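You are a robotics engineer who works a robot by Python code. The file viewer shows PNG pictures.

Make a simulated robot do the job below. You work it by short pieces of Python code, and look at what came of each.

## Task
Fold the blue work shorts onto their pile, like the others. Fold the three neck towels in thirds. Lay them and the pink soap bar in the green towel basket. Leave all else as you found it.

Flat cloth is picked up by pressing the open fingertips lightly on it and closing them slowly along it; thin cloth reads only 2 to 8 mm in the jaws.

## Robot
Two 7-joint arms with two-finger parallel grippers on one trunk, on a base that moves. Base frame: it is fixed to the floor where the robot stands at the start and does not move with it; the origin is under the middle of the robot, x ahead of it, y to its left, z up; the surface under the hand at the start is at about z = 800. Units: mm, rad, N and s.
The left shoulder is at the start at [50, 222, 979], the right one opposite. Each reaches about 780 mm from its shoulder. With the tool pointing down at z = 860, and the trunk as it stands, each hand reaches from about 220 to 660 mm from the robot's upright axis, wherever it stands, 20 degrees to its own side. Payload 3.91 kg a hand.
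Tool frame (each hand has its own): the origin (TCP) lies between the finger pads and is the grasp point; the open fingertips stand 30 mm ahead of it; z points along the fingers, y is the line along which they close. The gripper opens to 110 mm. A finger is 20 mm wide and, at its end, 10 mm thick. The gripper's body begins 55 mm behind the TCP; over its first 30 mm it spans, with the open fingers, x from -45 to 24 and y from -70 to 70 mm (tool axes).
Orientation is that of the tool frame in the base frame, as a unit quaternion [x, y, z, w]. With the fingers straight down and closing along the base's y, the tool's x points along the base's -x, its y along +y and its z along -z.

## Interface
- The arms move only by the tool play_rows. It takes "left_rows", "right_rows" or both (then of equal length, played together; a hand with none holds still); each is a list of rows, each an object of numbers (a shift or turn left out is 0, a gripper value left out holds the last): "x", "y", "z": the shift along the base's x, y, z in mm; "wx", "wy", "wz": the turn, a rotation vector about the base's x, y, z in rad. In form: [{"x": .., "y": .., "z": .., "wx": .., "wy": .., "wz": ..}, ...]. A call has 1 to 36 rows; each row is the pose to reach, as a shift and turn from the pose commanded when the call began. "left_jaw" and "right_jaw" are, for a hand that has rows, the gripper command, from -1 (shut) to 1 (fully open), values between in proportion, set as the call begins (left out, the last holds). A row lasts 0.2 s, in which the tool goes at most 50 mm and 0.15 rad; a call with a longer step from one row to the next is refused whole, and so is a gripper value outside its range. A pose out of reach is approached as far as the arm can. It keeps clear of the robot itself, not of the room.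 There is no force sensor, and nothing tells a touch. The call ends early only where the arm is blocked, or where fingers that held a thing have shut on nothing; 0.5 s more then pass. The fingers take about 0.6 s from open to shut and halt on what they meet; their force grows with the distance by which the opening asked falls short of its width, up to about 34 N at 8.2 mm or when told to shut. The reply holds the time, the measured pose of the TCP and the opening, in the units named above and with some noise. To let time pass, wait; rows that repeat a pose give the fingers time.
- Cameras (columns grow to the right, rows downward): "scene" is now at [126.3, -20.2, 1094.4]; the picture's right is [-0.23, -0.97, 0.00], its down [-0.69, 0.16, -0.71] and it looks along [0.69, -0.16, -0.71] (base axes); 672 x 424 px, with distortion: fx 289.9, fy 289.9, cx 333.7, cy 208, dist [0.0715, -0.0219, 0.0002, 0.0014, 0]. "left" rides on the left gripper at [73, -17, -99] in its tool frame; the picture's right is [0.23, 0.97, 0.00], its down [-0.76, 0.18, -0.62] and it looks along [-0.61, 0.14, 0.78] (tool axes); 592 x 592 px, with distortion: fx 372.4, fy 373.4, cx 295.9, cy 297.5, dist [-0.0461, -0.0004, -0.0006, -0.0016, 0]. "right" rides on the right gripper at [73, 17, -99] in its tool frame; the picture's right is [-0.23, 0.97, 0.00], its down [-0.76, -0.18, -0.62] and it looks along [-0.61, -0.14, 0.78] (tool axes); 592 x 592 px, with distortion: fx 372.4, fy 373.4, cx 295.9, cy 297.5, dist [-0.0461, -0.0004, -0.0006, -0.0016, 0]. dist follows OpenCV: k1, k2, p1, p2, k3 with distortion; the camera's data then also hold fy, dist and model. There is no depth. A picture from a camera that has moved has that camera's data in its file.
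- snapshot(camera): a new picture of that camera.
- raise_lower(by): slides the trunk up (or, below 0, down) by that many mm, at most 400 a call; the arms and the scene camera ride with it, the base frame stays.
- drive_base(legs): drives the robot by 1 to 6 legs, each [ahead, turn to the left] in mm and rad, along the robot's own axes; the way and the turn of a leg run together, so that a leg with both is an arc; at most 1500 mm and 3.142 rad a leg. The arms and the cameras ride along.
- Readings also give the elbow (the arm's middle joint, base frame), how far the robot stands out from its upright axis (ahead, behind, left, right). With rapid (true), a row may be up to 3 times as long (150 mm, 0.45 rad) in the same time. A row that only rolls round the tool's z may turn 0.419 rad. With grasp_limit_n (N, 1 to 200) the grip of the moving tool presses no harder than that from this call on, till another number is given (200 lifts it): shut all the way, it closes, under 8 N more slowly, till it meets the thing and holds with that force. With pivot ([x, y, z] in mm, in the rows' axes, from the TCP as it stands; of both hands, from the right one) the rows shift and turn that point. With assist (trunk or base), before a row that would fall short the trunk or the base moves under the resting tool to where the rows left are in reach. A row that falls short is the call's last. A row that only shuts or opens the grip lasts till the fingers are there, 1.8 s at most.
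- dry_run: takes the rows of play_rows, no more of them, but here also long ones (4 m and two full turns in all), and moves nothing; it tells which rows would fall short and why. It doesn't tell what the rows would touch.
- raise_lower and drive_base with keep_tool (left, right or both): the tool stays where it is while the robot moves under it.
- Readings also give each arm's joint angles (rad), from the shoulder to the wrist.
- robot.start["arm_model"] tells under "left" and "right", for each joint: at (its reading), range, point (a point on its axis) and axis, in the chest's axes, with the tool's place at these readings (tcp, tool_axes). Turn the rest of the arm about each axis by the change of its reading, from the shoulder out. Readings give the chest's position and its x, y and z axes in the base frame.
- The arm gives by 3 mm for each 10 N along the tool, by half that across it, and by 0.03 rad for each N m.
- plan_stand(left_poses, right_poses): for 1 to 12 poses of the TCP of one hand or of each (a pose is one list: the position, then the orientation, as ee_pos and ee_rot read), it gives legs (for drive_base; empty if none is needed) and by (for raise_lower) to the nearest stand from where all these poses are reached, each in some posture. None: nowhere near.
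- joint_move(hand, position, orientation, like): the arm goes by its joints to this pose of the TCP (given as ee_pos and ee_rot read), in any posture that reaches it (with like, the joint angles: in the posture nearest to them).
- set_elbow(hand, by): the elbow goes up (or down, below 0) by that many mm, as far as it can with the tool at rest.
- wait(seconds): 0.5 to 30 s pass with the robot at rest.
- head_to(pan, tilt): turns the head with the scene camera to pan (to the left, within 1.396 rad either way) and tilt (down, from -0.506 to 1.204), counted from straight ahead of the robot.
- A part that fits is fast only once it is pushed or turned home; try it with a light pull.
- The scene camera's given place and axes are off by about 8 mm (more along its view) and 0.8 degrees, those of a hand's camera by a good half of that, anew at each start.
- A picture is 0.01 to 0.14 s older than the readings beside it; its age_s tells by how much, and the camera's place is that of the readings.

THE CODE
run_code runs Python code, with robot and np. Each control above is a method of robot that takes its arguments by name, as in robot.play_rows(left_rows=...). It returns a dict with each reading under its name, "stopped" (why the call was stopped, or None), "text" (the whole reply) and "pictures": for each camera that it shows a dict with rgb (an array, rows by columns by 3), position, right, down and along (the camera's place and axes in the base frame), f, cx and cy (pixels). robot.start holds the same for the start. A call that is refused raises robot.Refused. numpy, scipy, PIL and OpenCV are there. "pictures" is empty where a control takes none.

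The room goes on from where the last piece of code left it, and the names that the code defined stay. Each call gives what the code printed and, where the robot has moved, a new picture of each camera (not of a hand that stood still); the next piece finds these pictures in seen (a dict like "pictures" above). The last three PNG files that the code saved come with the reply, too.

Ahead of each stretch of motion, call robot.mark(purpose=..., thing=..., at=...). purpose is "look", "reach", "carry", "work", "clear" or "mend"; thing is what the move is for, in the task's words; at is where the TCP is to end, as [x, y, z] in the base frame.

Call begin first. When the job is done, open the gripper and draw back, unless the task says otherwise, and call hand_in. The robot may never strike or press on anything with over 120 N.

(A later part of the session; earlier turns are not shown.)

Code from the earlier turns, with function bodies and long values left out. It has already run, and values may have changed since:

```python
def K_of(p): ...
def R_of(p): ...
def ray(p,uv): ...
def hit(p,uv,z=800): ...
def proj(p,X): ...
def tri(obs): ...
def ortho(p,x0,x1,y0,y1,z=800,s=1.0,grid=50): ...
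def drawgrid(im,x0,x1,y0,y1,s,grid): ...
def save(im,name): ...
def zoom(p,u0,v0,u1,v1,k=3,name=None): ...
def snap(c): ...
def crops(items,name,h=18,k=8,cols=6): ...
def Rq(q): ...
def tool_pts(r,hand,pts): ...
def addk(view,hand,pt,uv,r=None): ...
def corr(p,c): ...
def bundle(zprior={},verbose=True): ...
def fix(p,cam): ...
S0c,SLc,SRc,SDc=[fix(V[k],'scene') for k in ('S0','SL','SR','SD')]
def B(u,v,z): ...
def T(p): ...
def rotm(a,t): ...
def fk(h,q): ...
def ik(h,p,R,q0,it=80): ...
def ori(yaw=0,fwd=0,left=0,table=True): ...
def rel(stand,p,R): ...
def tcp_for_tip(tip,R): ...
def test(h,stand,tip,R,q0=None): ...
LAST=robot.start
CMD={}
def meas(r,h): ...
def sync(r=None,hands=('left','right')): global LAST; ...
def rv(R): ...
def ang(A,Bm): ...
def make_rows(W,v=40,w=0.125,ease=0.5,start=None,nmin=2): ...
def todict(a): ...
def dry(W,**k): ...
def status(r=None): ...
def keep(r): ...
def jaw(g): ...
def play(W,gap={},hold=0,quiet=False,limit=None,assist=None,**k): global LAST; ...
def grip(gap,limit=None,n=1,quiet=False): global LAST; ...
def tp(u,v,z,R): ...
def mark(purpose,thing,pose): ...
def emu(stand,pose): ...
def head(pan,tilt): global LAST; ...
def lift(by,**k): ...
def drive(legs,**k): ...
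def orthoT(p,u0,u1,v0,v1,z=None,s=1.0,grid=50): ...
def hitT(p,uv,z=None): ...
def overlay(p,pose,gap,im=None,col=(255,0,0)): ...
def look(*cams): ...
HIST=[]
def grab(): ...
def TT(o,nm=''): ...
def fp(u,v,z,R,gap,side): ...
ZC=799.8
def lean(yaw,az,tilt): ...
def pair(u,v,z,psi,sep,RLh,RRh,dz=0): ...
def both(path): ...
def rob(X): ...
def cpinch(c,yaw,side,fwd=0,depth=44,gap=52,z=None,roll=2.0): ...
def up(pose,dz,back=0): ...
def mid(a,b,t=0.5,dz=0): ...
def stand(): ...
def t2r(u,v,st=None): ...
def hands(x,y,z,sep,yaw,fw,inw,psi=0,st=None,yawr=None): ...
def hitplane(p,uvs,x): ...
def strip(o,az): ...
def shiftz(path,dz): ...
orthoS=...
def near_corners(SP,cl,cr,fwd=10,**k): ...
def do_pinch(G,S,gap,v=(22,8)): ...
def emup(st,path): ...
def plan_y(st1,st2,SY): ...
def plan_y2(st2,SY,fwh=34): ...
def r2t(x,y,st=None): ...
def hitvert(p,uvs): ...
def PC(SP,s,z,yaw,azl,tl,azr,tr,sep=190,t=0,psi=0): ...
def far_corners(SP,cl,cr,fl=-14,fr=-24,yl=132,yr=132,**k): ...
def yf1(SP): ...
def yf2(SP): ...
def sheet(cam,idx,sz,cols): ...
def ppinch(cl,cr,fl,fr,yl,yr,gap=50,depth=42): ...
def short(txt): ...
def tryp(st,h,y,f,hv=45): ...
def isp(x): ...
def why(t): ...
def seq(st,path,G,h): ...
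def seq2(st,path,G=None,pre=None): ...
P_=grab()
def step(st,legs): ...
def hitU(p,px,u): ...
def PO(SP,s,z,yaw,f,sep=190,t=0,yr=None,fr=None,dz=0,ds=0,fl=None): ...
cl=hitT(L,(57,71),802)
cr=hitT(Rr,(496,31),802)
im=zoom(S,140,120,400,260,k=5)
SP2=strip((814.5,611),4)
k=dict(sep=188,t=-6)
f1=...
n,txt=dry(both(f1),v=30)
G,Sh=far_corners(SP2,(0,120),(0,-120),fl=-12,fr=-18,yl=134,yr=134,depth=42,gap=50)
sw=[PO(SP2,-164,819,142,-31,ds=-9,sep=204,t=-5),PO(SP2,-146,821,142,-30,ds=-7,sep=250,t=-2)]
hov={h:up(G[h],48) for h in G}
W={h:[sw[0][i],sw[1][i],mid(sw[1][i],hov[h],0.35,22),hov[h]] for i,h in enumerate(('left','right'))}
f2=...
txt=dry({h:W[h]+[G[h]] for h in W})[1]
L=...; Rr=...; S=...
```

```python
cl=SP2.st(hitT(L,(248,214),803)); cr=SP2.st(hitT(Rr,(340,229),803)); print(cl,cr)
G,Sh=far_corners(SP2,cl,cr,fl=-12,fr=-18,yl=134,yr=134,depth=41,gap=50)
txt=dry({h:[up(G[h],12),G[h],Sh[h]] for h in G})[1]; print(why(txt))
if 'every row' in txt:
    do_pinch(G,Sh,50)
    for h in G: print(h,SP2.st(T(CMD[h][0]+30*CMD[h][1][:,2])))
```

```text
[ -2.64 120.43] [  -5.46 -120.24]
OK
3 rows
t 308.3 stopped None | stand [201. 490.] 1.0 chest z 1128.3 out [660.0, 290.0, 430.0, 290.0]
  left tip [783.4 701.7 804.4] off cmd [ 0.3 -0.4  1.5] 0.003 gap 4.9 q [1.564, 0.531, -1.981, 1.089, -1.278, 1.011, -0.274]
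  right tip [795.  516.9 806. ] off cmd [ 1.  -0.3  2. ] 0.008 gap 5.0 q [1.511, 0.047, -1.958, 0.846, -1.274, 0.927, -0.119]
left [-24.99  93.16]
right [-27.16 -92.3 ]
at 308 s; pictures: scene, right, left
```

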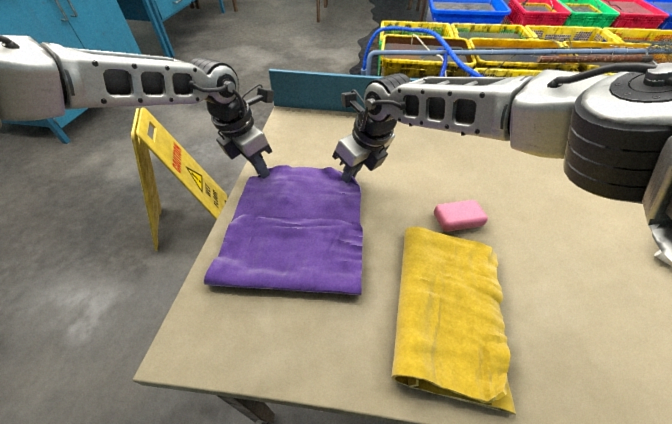

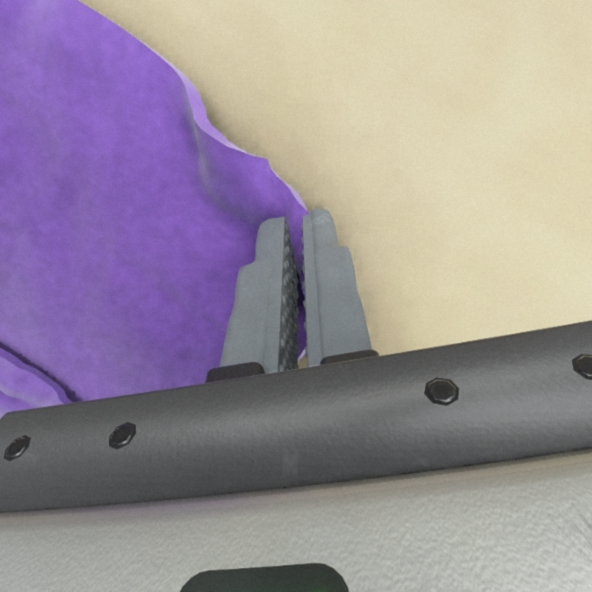

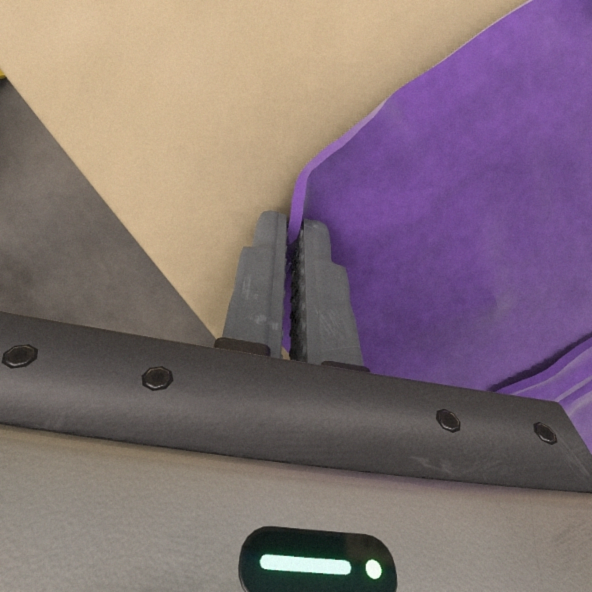

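```python
f2=[PO(SP2,-72,878,122,-18,sep=186),PO(SP2,-152,908,95,-18,sep=187),PO(SP2,-215,876,72,-14,sep=187),PO(SP2,-268,826,54,-10,sep=187)]
n,txt=dry(both(f2),v=30); print(n,why(txt))
if 'every row' in txt:
    mark('work','purple neck towel',f2[-1][0])
    play(both(f2),v=30)
    S,L,Rr=look('scene','left','right')
    save(orthoS(S,SP2,-400,60,-230,200,z=815,k=2),'c.png')
    save(np.hstack([orthoS(L,SP2,-350,-100,-170,170,z=818,k=2),orthoS(Rr,SP2,-350,-100,-170,170,z=818,k=2)]),'b.png')
```

```text
15 OK
15 rows
t 311.8 stopped None | stand [201. 490.] 1.0 chest z 1130.8 out [430.0, 290.0, 530.0, 350.0]
  left tip [540.8 685.1 826.3] off cmd [ 0.  -0.4  0.3] 0.005 gap 4.6 q [1.724, 0.963, -2.075, 2.098, -1.527, 1.108, -1.079]
  right tip [554.  499.2 826.4] off cmd [0.4 0.1 0.4] 0.003 gap 4.8 q [1.677, 0.288, -1.984, 1.81, -1.421, 1.052, -0.813]
at 312 s; pictures: scene, right, left, c.png, b.png
```

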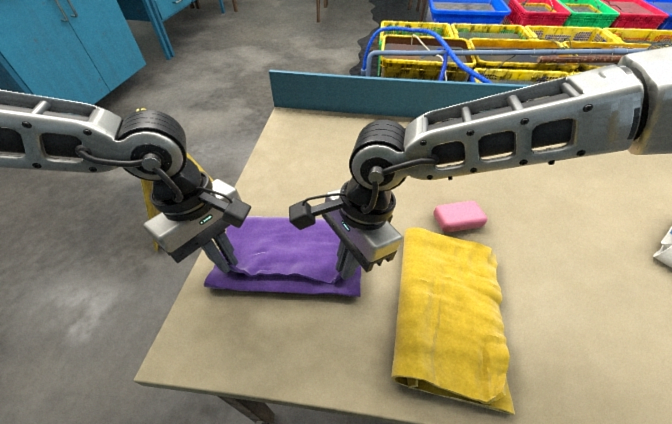

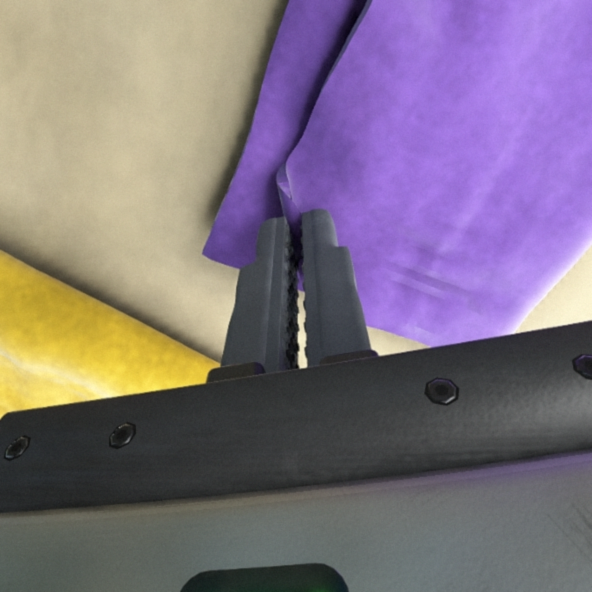

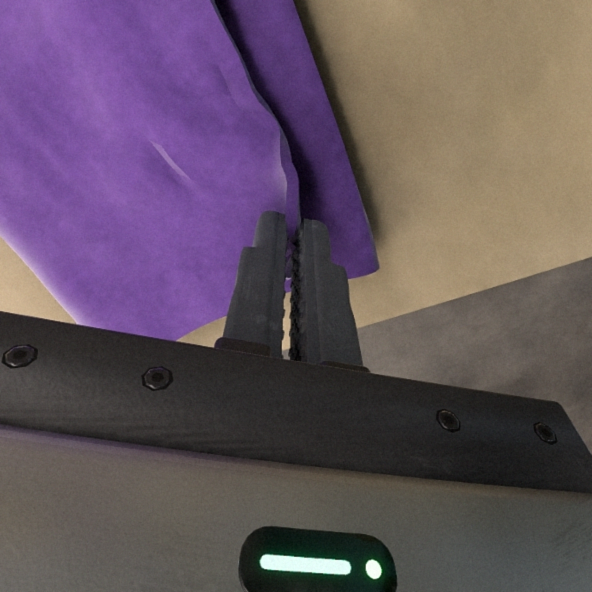

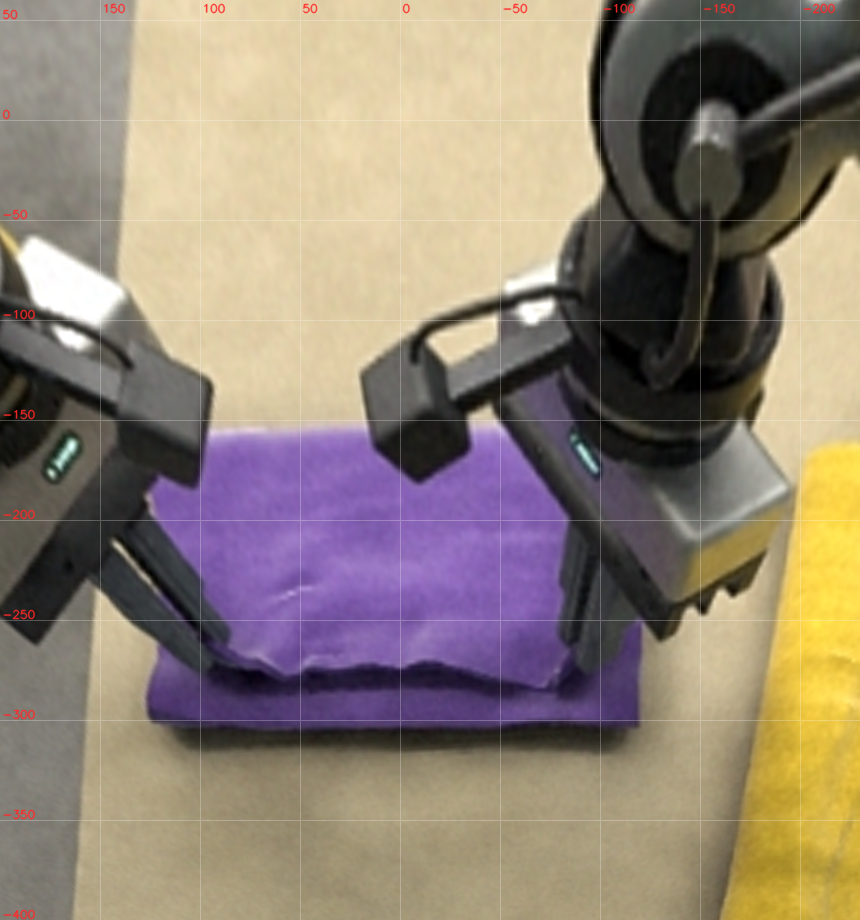

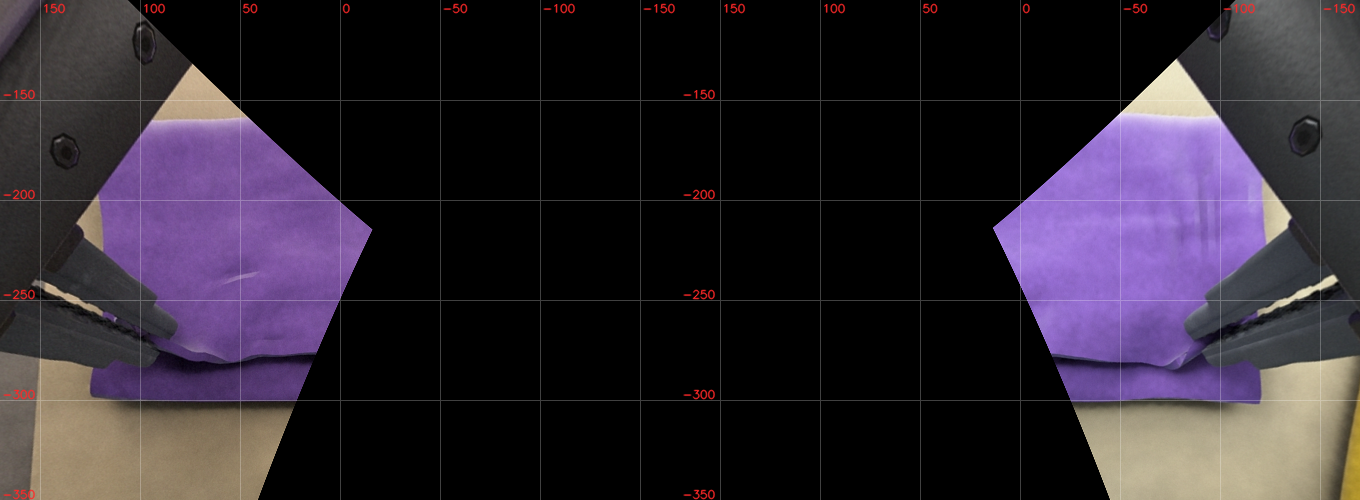

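```python
save(np.vstack([np.hstack([HIST[7]['scene']['rgb'],HIST[13]['scene']['rgb']]),np.hstack([HIST[0]['scene']['rgb'],SRc['rgb']])]),'a.png')
ims=[orthoT(p,720,1120,-860,-280,z=875,s=1.25) for p in (HIST[0]['scene'],HIST[13]['scene'],HIST[5]['left'],HIST[17]['right'])]
save(np.vstack([np.hstack(ims[:2]),np.hstack(ims[2:])]),'b.png')
ims=[orthoT(p,-300,1100,-1500,-500,z=0,s=0.5,grid=100) for p in (HIST[7]['scene'],HIST[13]['scene'],SRc)]
save(np.hstack(ims),'c.png')
```

```text
at 312 s; pictures: a.png, b.png, c.png
```

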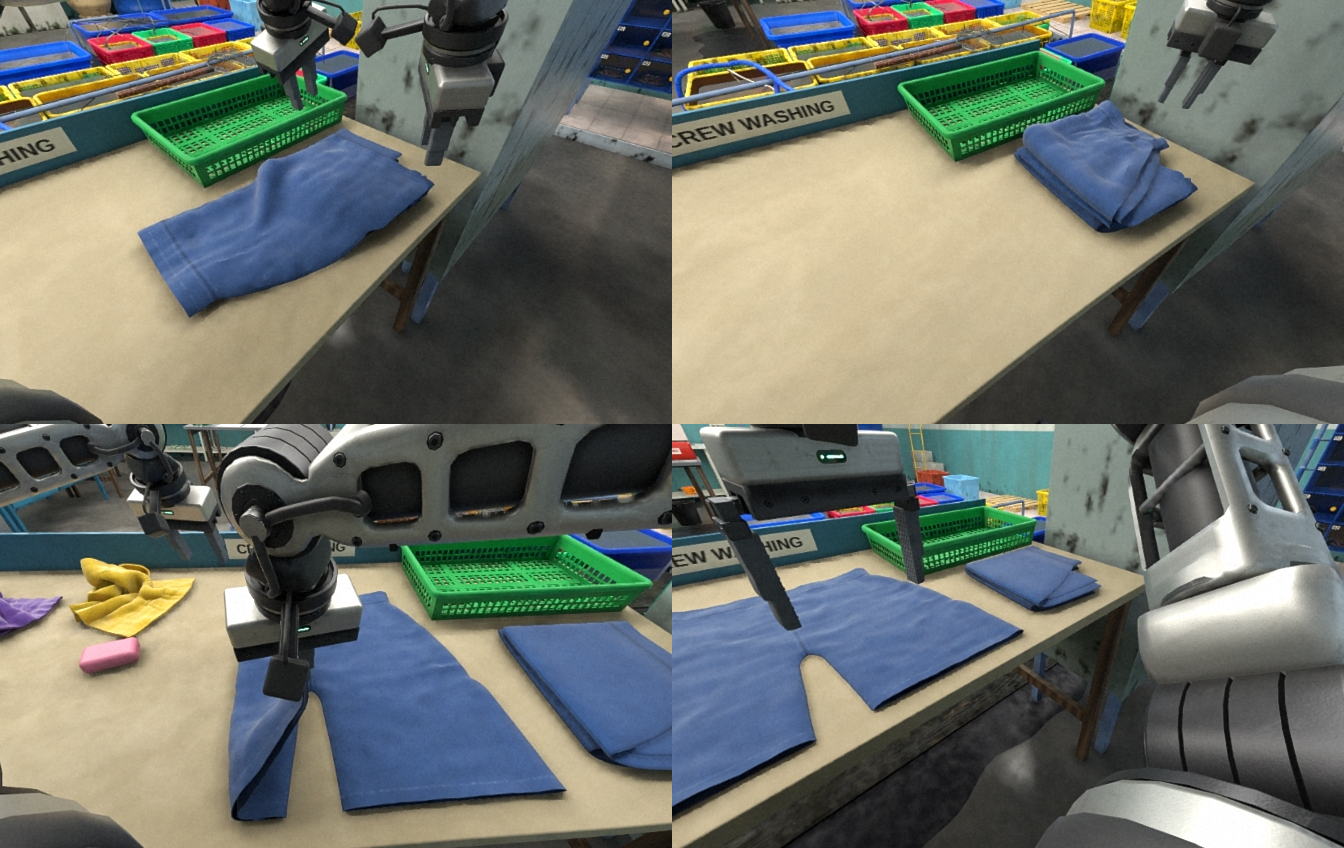

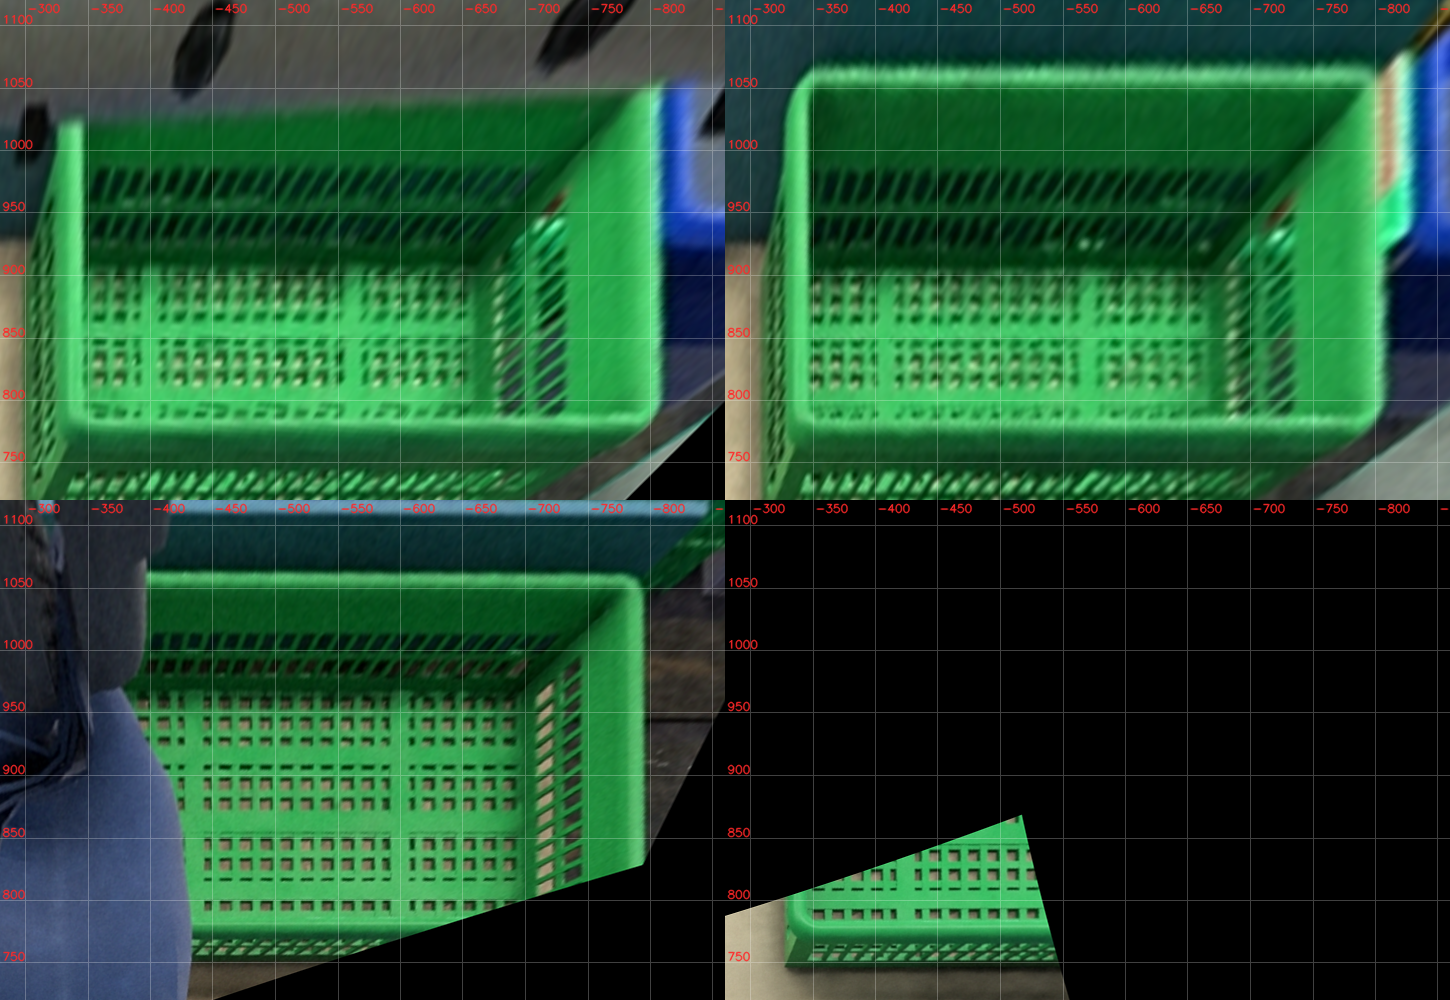

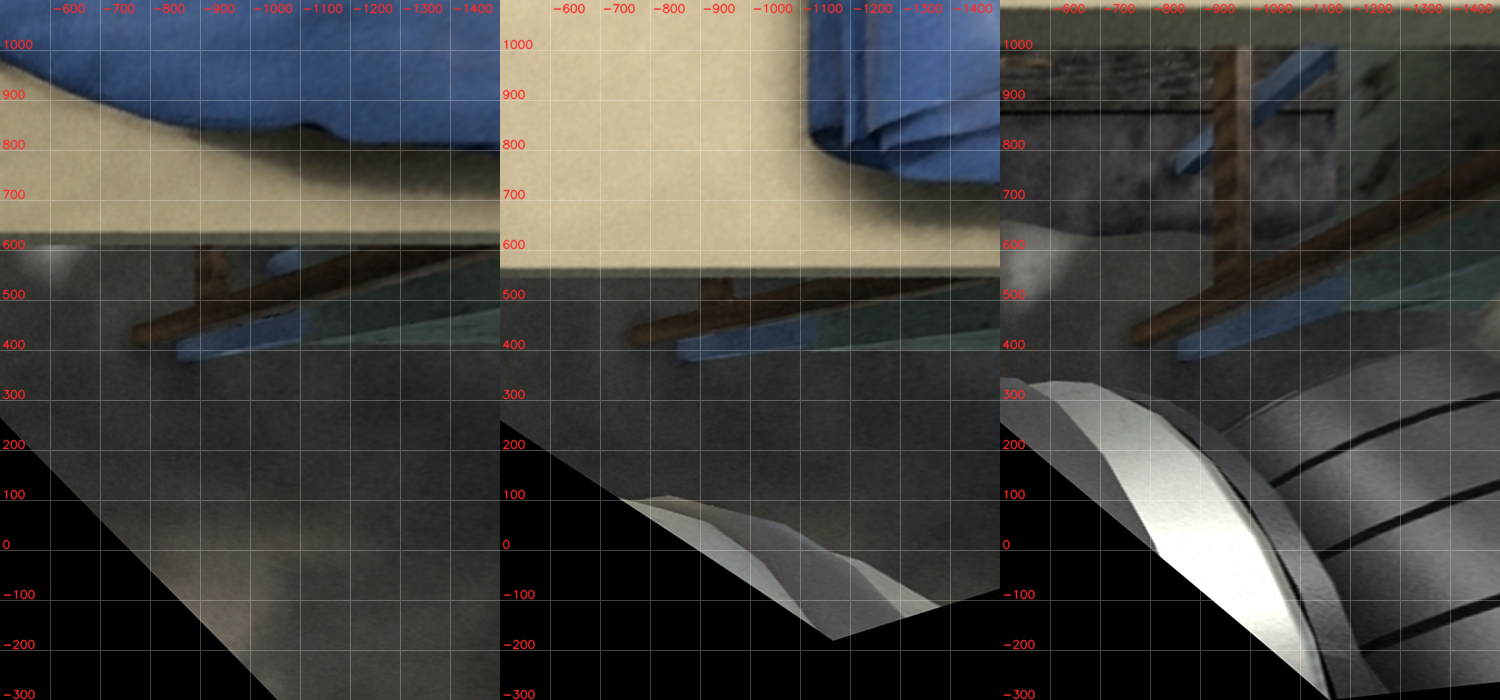

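```python
def side_ori(az,h,f,roll):
    return ori(az+(180 if h=='left' else -180),f,roll if h=='left' else -roll)
def side_pose(SP,h,s,t_edge,depth,gap,R,zo=None,zi=None):
    """inner pad `depth` from the side edge; height set by the outer (zo) or inner (zi) pad's lowest corner"""
    sg=1 if h=='left' else -1
    o=B(*(sg*SP.n),0); y=R[:,1]*np.sign(R[:,1]@o)           # toward the outer finger
    x=R[:,0]*(-np.sign(R[2,0]) if abs(R[2,0])>1e-6 else 1)  # toward the lower edge
    c=SP.uv(s,t_edge-sg*depth); tip=B(c[0],c[1],0)+y*gap/2*np.array([1,1,0])
    tip[2]=(zo-(y*gap/2+10*x)[2]) if zo is not None else (zi-(-y*gap/2+10*x)[2])
    return (tip-30*R[:,2],R)
def side_plan(SP,s,tl,tr,f=-30,roll=14,depth=54,gap=72,zi=11,sr=None):
    P={}
    for h,te,ss in (('left',tl,s),('right',tr,s if sr is None else sr)):
        R=side_ori(SP.az,h,f,roll); sl=abs(R[2,1]); zo=ZC+0.3+7*sl
        g1=(ZC+zi-zo)/sl
        P[h]=[side_pose(SP,h,ss,te,depth,gap,R,zo=zo),side_pose(SP,h,ss,te,depth,g1,R,zo=zo),side_pose(SP,h,ss,te,depth,30,R,zi=ZC+zi+0.5),side_pose(SP,h,ss,te,depth,18,R,zi=ZC+zi+1.5)]
    return P,g1
def hold_pose(u,v,z,az,sep,f,roll):
    return pair(u,v,z,az,sep,side_ori(az,'left',f,roll),side_ori(az,'right',f,roll))
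P,g1=side_plan(SP2,-225,122,-122); print(g1)
for h in P: print(h,[np.round(T(p[0]+30*p[1][:,2]),1).tolist() for p in P[h]])
sw=[PO(SP2,-276,832,54,-10,sep=196),PO(SP2,-300,835,54,-10,sep=236)]
way=[PO(SP2,-290,868,75,-14,sep=260),PO(SP2,-250,885,130,-22,sep=250),(up(P['left'][0],55),up(P['right'][0],55))]
u0,v0,h0=stand(); cz=LAST['chest position'][2]
now=(u0,v0,h0,cz)
print('pick',seq2(now,sw+way+[(P['left'][i],P['right'][i]) for i in range(4)]))
def seq3(parts):
    kw={}
    for i,h in enumerate(('left','right')):
        Pp=[emu(st,p[i]) for st,path in parts for p in path]; p0,R0=CMD[h]
        kw[h+'_rows']=todict(np.array([np.r_[p-p0,rv(R@R0.T)] for p,R in Pp]))
    return why(robot.dry_run(**kw)['text'])
pick=sw+way+[(P['left'][i],P['right'][i]) for i in (0,3)]
for stB in [(200,-350,-12,cz),(200,-350,-8,cz),(200,-380,-8,cz)]:
    for f in (-28,-34,-40):
        c=r2t(450,0,stB)
        carry=hold_pose(c[0],c[1],960,stB[2],154,-30,14)
        print(stB[:3],f,seq3([(now,pick),(stB,[carry,hold_pose(880,-560,930,0,154,f,10),hold_pose(890,-565,822,0,154,f,8),hold_pose(890,-565,830,0,220,f,8)])]))
```

```text
44.07142422984171
left [[587.2, 698.3, 814.1], [586.5, 684.7, 811.2], [586.1, 677.8, 813.2], [585.8, 671.9, 815.4]]
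right [[601.6, 492.9, 814.1], [598.9, 506.3, 811.2], [597.6, 513.1, 813.2], [596.5, 518.8, 815.4]]
pick OK
(200, -350, -12) -28 left hand would fall short: row 10 (row 10: the arm is stretched; short by 29.0 mm and 0.017 rad; another posture of the arm reaches the last pose; wi || right hand would fall short: row 10, 11 (row 10: the arm is stretched; short by 72.0 mm and 0.035 rad; no clear posture reaches the last pose from her
(200, -350, -12) -34 right hand would fall short: row 11 (row 11: the arm is stretched; short by 30.0 mm and 0.0 rad; the last pose is in reach with the trunk moved by -50
(200, -350, -12) -40 OK
(200, -350, -8) -28 left hand would fall short: row 10, 11 (row 10: joint 2, 4 at its end (1 is at the shoulder || right hand would fall short: row 10, 11 (row 10: the arm is stretched; short by 4.0 mm and 0.0 rad; the last pose is in reach with the trunk moved by 
(200, -350, -8) -34 left hand would fall short: row 10 (row 10: joint 2 at its end (1 is at the shoulder
(200, -350, -8) -40 OK
(200, -380, -8) -28 left hand would fall short: row 10 (row 10: joint 4 at its end (1 is at the shoulder
(200, -380, -8) -34 OK
(200, -380, -8) -40 OK
at 312 s; pictures: scene
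```

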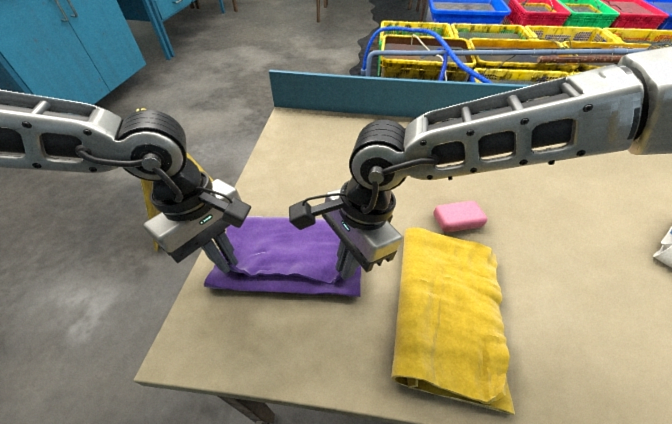

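```python
def place_path(stB,u,v,z,f,roll=10,zh=925):
    c=r2t(480,40,stB)
    return [hold_pose(c[0],c[1],950,stB[2],154,-30,14),hold_pose(u-60,v+40,zh+10,-4,154,f,12),hold_pose(u-8,v+4,zh-25,0,154,f,roll),hold_pose(u,v,z,0,154,f,roll),hold_pose(u,v,z+4,0,210,f,roll),hold_pose(u-10,v,z+75,0,220,f,roll)]
for vr in (-350,-375,-400):
    for hd in (-6,-9,-12):
        stB=(200,vr,hd,cz); out=[]
        for f in (-28,-32,-36):
            t=seq3([(now,pick),(stB,place_path(stB,882,-560,832,f))])
            out.append('OK' if t=='OK' else ''.join(w[0].upper() for w in t.split() if w in('left','right')))
        print(vr,hd,out)
```

```text
-350 -6 ['L', 'L', 'OK']
-350 -9 ['L', 'OK', 'OK']
-350 -12 ['R', 'OK', 'OK']
-375 -6 ['L', 'OK', 'OK']
-375 -9 ['OK', 'OK', 'OK']
-375 -12 ['R', 'OK', 'OK']
-400 -6 ['OK', 'OK', 'OK']
-400 -9 ['OK', 'OK', 'OK']
-400 -12 ['R', 'OK', 'OK']
at 312 s; pictures: scene
```

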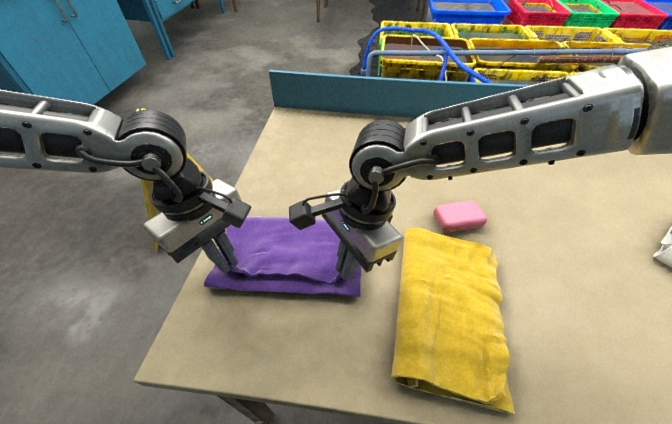

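```python
P,g1=side_plan(SP2,-224,122,-122,f=-26,roll=13.5)
way=[PO(SP2,-290,868,75,-14,sep=260),PO(SP2,-252,880,130,-20,sep=245),(up(P['left'][0],50),up(P['right'][0],50))]
txt=dry(both(sw+way+[(P['left'][0],P['right'][0])]))[1]; print(why(txt))
if 'every row' in txt:
    mark('clear','purple neck towel',sw[1][0])
    grip({'left':24,'right':24},quiet=True)
    play(both(sw),v=14,quiet=True,ease=0)
    mark('reach','purple neck towel',P['left'][0])
    play(both(way),v=35,w=0.145,gap={'left':72,'right':72})
    S,L,Rr=look('scene','left','right')
    save(np.hstack([overlay(L,P['left'][0],72),overlay(Rr,P['right'][0],72)]),'b.png')
    save(np.vstack([orthoS(L,SP2,-340,-120,-190,190,z=816,k=2.4),orthoS(Rr,SP2,-340,-120,-190,190,z=816,k=2.4)]),'c.png')
```

```text
OK
17 rows
t 317.4 stopped None | stand [201. 490.] 1.0 chest z 1134.1 out [440.0, 290.0, 560.0, 400.0]
  left tip [587.9 698.3 863.3] off cmd [ 0.4 -0.1 -0.2] 0.002 gap 72.0 q [1.676, 1.218, -2.026, 2.363, -2.215, 0.941, 1.349]
  right tip [602.7 493.1 863.6] off cmd [ 0.7  0.1 -0. ] 0.008 gap 72.2 q [1.639, 0.445, -1.93, 2.135, -2.225, 1.093, 1.803]
at 317 s; pictures: scene, right, left, b.png, c.png
```

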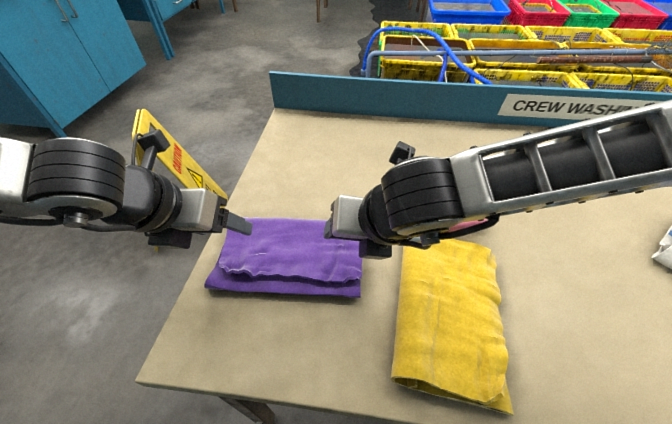

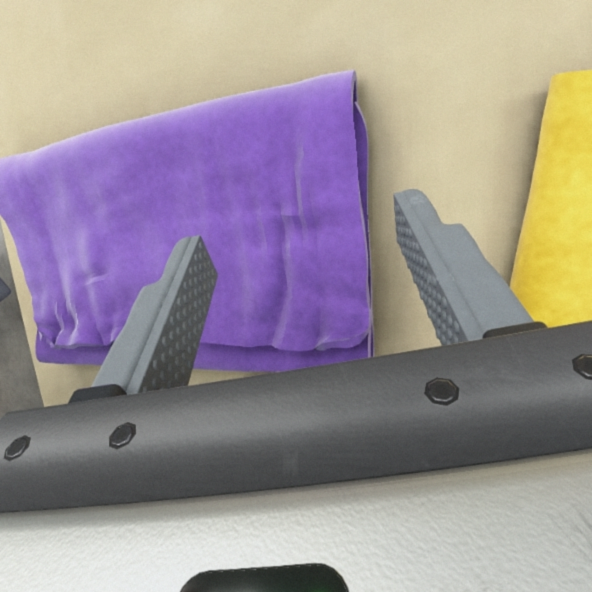

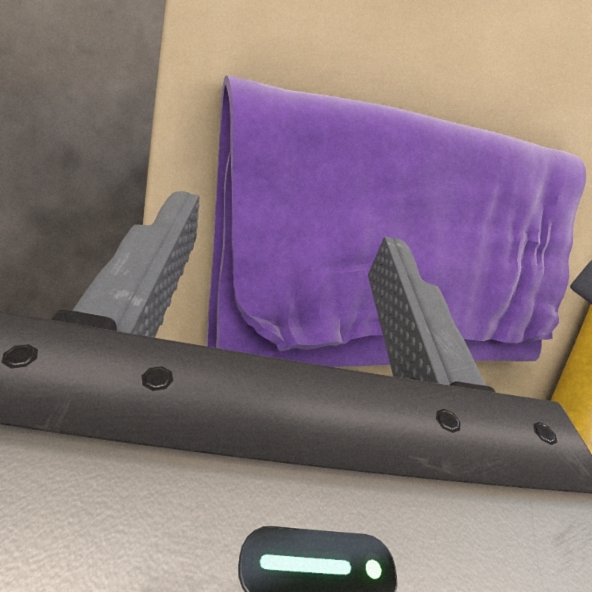

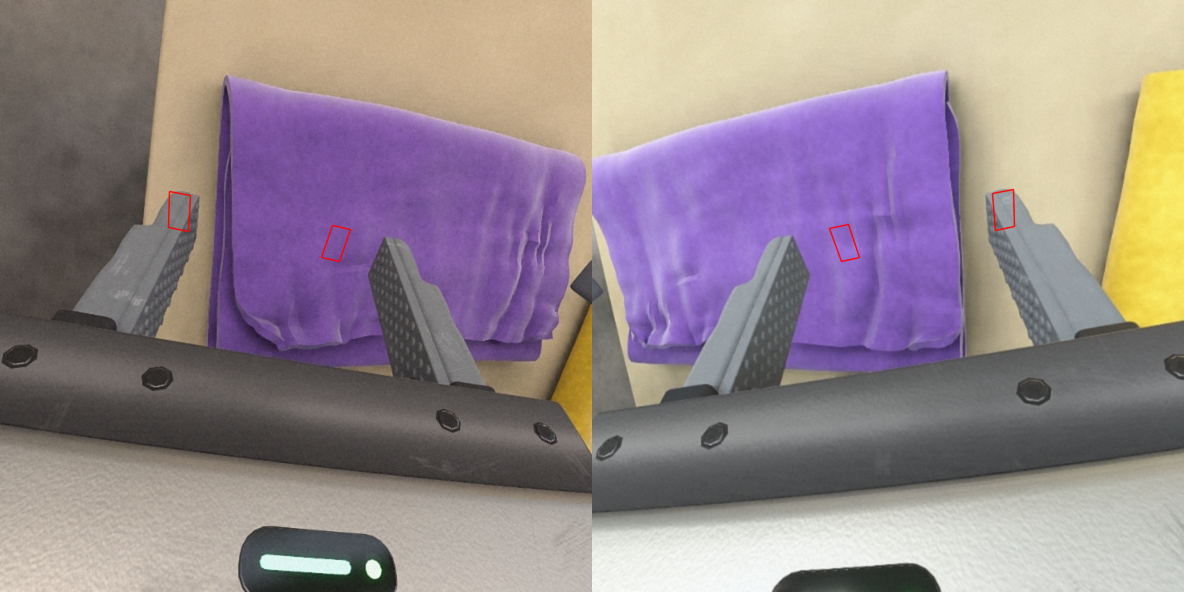

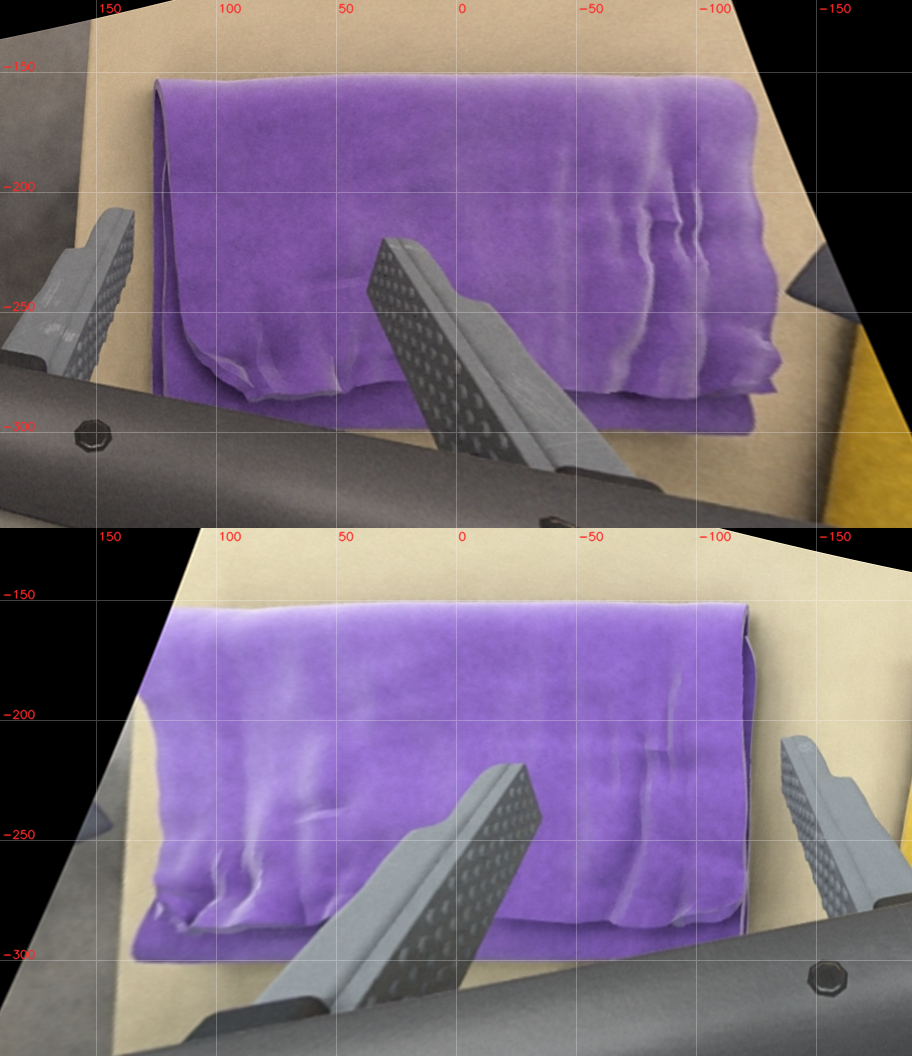

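```python
def side_pinch(P,gap=72):
    play({h:[up(P[h][0],16),P[h][0]] for h in P},v=[22,9],gap={h:gap for h in P},quiet=True)
    play({h:[P[h][1],P[h][2]] for h in P},v=2.05,ease=0,gap={h:0 for h in P},limit=12,quiet=True)
    print('after slow close',[LAST[h+'_finger_gap'] for h in P])
    play({h:[P[h][3]] for h in P},v=4,ease=0,gap={h:0 for h in P},limit=26,hold=1)
P,g1=side_plan(SP2,-222,123,-121,f=-26,roll=13.5)
print(dry({h:P[h] for h in P})[1])
side_pinch(P)
```

```text
every row is in reach
after slow close [34.4, 39.0]
3 rows
t 323.0 stopped None | stand [201. 490.] 1.0 chest z 1134.7 out [430.0, 290.0, 540.0, 360.0]
  left tip [589.  672.7 815.3] off cmd [ 0.4 -0.4  0.5] 0.004 gap 11.2 q [1.489, 1.08, -2.014, 2.295, -2.433, 0.918, 1.524]
  right tip [599.4 520.7 815.4] off cmd [-0.   0.7  0.5] 0.007 gap 11.6 q [1.504, 0.328, -1.963, 2.019, -2.358, 1.091, 1.861]
at 323 s; pictures: scene, right, left
```

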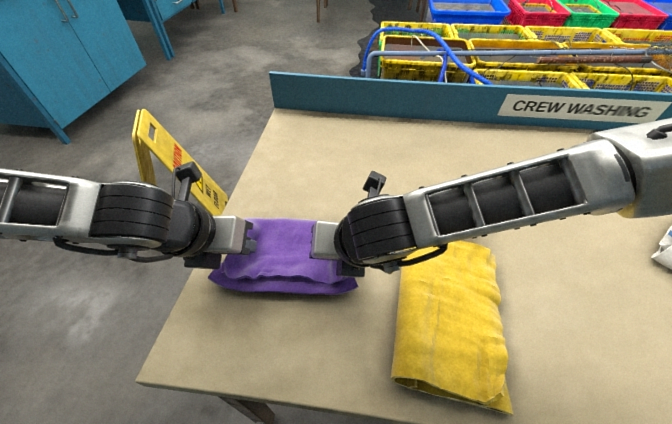

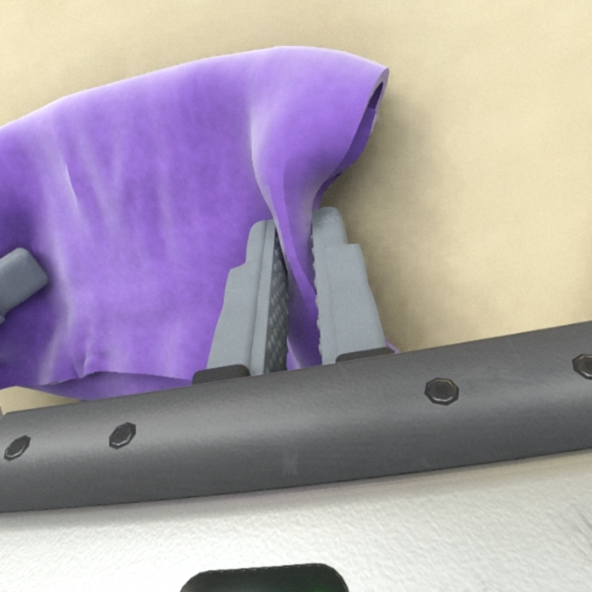

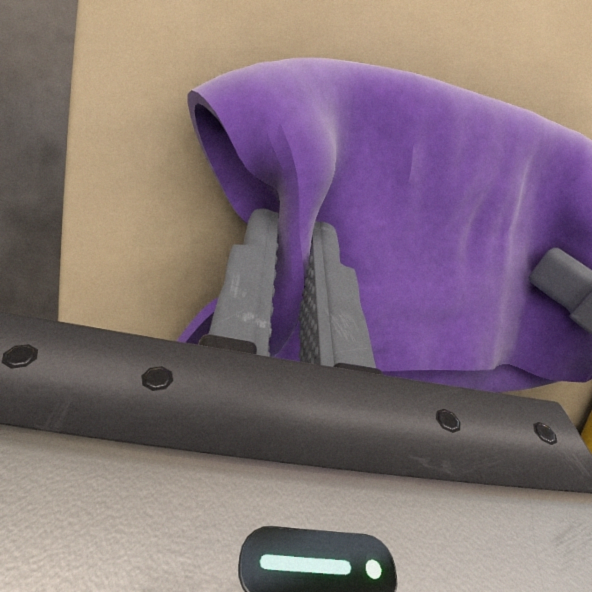

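```python
mark('carry','purple neck towel',B(882,-560,860))
play({h:[up(CMD[h],55)] for h in P},v=16,limit=200)
S,L,Rr=look('scene','left','right')
zoom(S,170,160,400,320,k=5,name='a.png')
```

```text
5 rows
t 324.6 stopped None | stand [201. 490.] 1.0 chest z 1135.3 out [430.0, 290.0, 550.0, 370.0]
  left tip [588.6 672.7 870.1] off cmd [ 0.  -0.5  0.3] 0.003 gap 10.0 q [1.637, 1.126, -1.96, 2.374, -2.229, 1.007, 1.445]
  right tip [599.7 520.3 869.5] off cmd [ 0.3  0.2 -0.3] 0.005 gap 11.3 q [1.623, 0.354, -1.887, 2.086, -2.201, 1.136, 1.82]
at 326 s; pictures: scene, right, left, a.png
```

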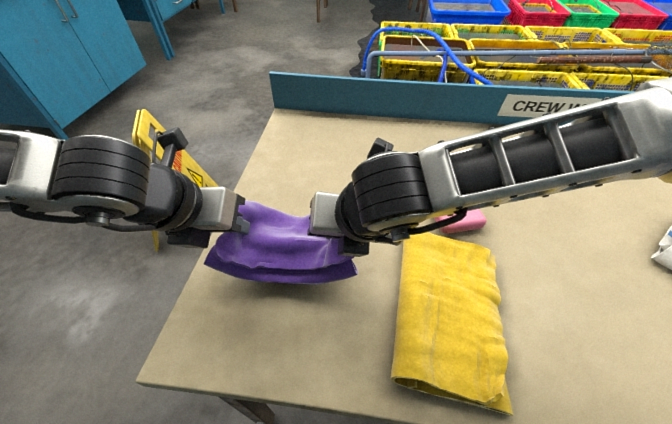

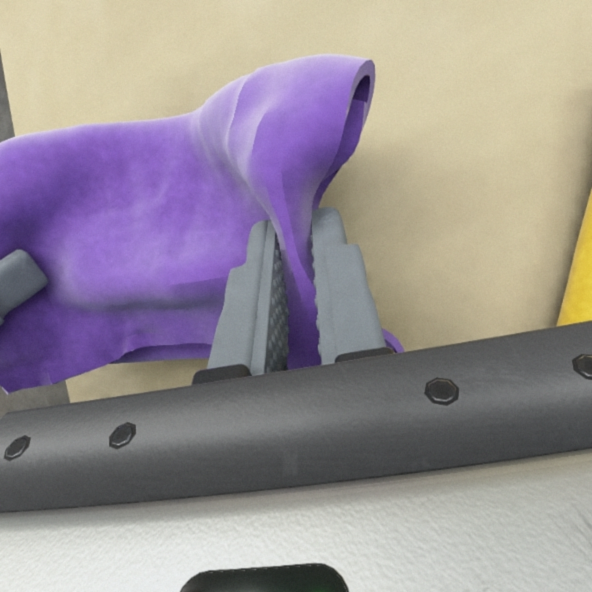

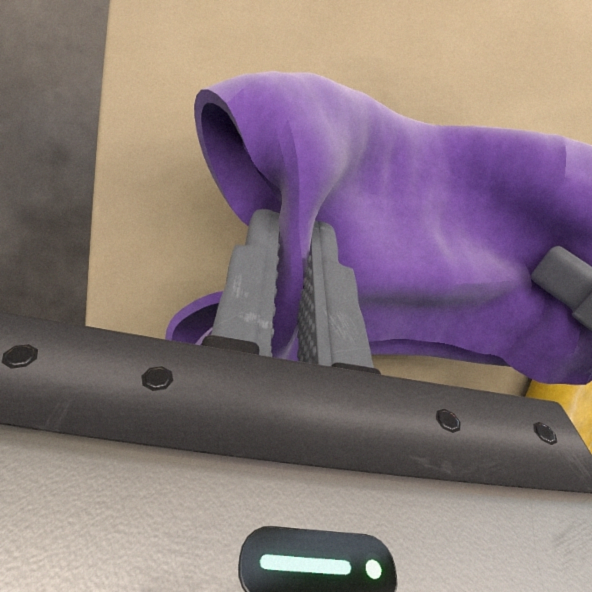

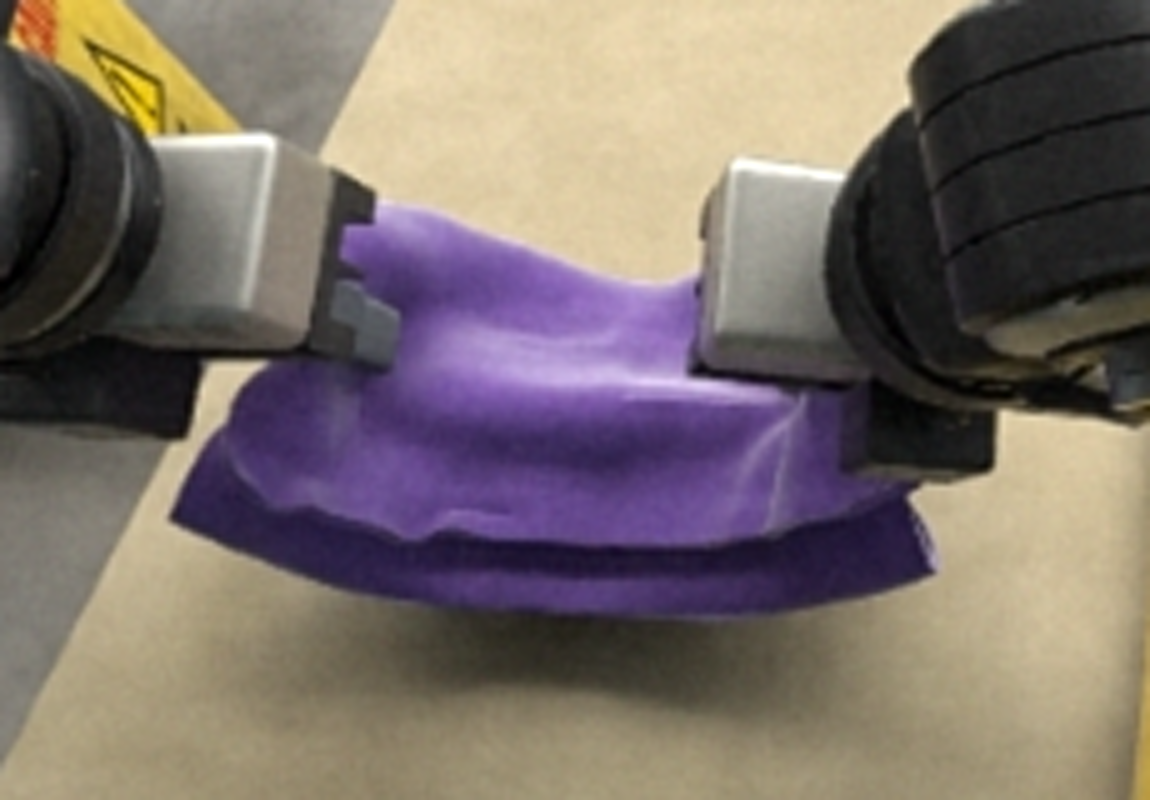

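```python
c=r2t(455,60)
carry=hold_pose(c[0],c[1],960,stand()[2],153,-28,13.5)
n,txt=dry(both([carry]),v=28); print(n,why(txt))
if 'every row' in txt:
    play(both([carry]),v=28)
    S,L,Rr=look('scene','left','right')
    zoom(S,170,110,450,310,k=4,name='a.png')
```

```text
6 OK
6 rows
t 327.5 stopped None | stand [201. 490.] 1.0 chest z 1134.1 out [480.0, 290.0, 510.0, 410.0]
  left tip [654.3 634.5 960. ] off cmd [ 0.6 -0.5  0. ] 0.006 gap 9.8 q [1.838, 0.934, -1.82, 2.168, -1.857, 1.072, 1.276]
  right tip [657.4 482.5 960.4] off cmd [0.8 0.4 0.3] 0.001 gap 11.2 q [1.815, 0.499, -1.78, 2.021, -1.913, 1.143, 1.576]
at 328 s; pictures: scene, right, left, a.png
```

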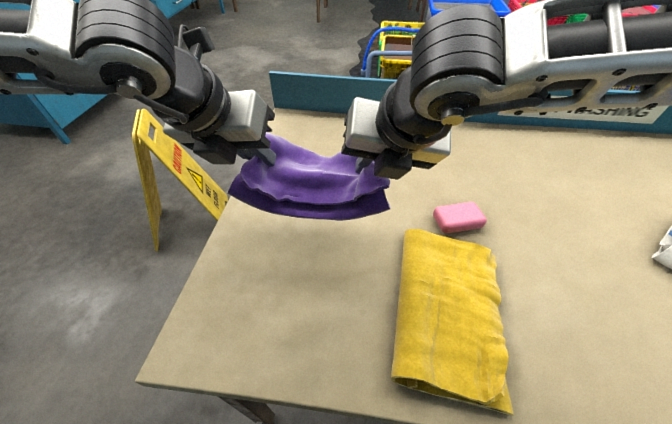

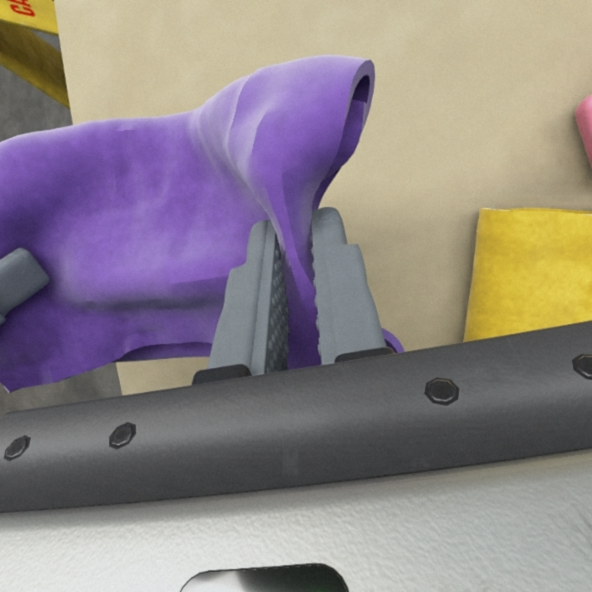

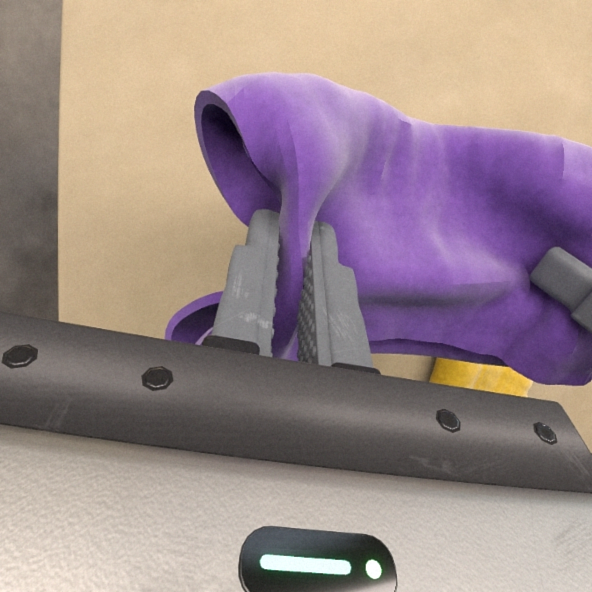

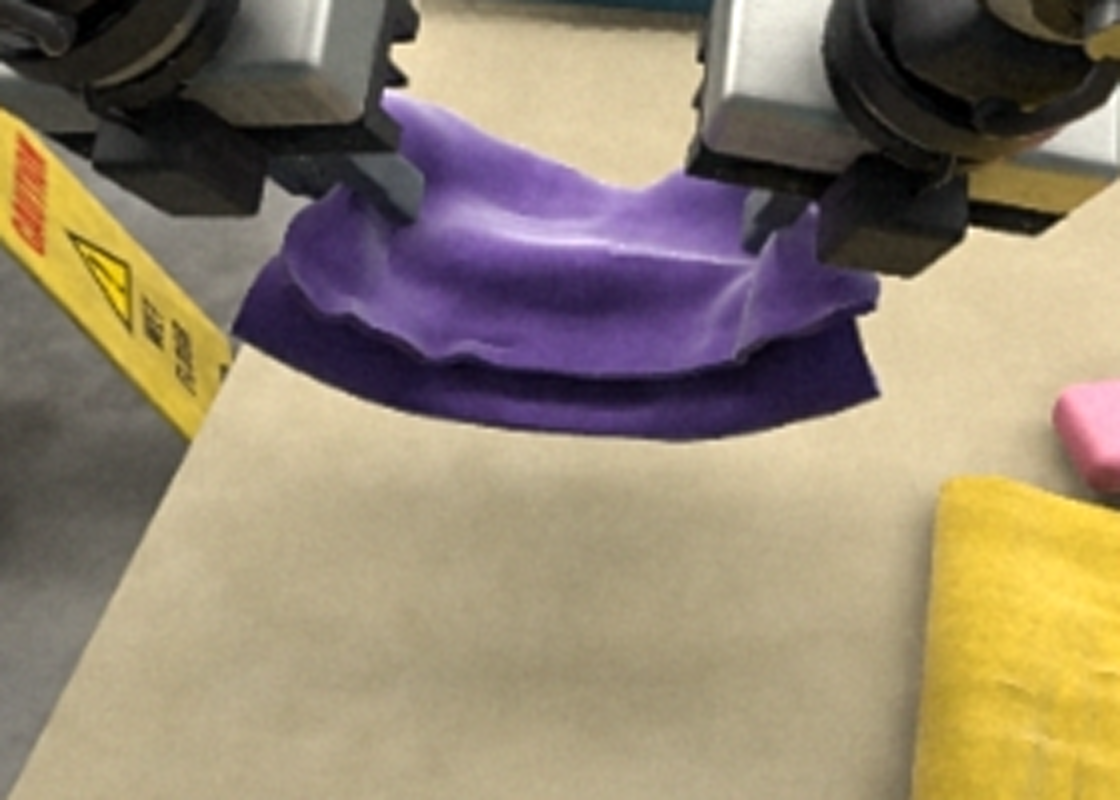

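```python
save(np.vstack([np.hstack([SLc['rgb'],SRc['rgb']]),np.hstack([HIST[14]['scene']['rgb'],HIST[16]['scene']['rgb']])]),'a.png')
ims=[orthoT(p,-900,600,-1400,1600,z=0,s=0.35,grid=200) for p in (P_['scene'],HIST[7]['scene'],HIST[14]['scene'])]
save(np.vstack(ims),'b.png')
```

```text
at 328 s; pictures: a.png, b.png
```

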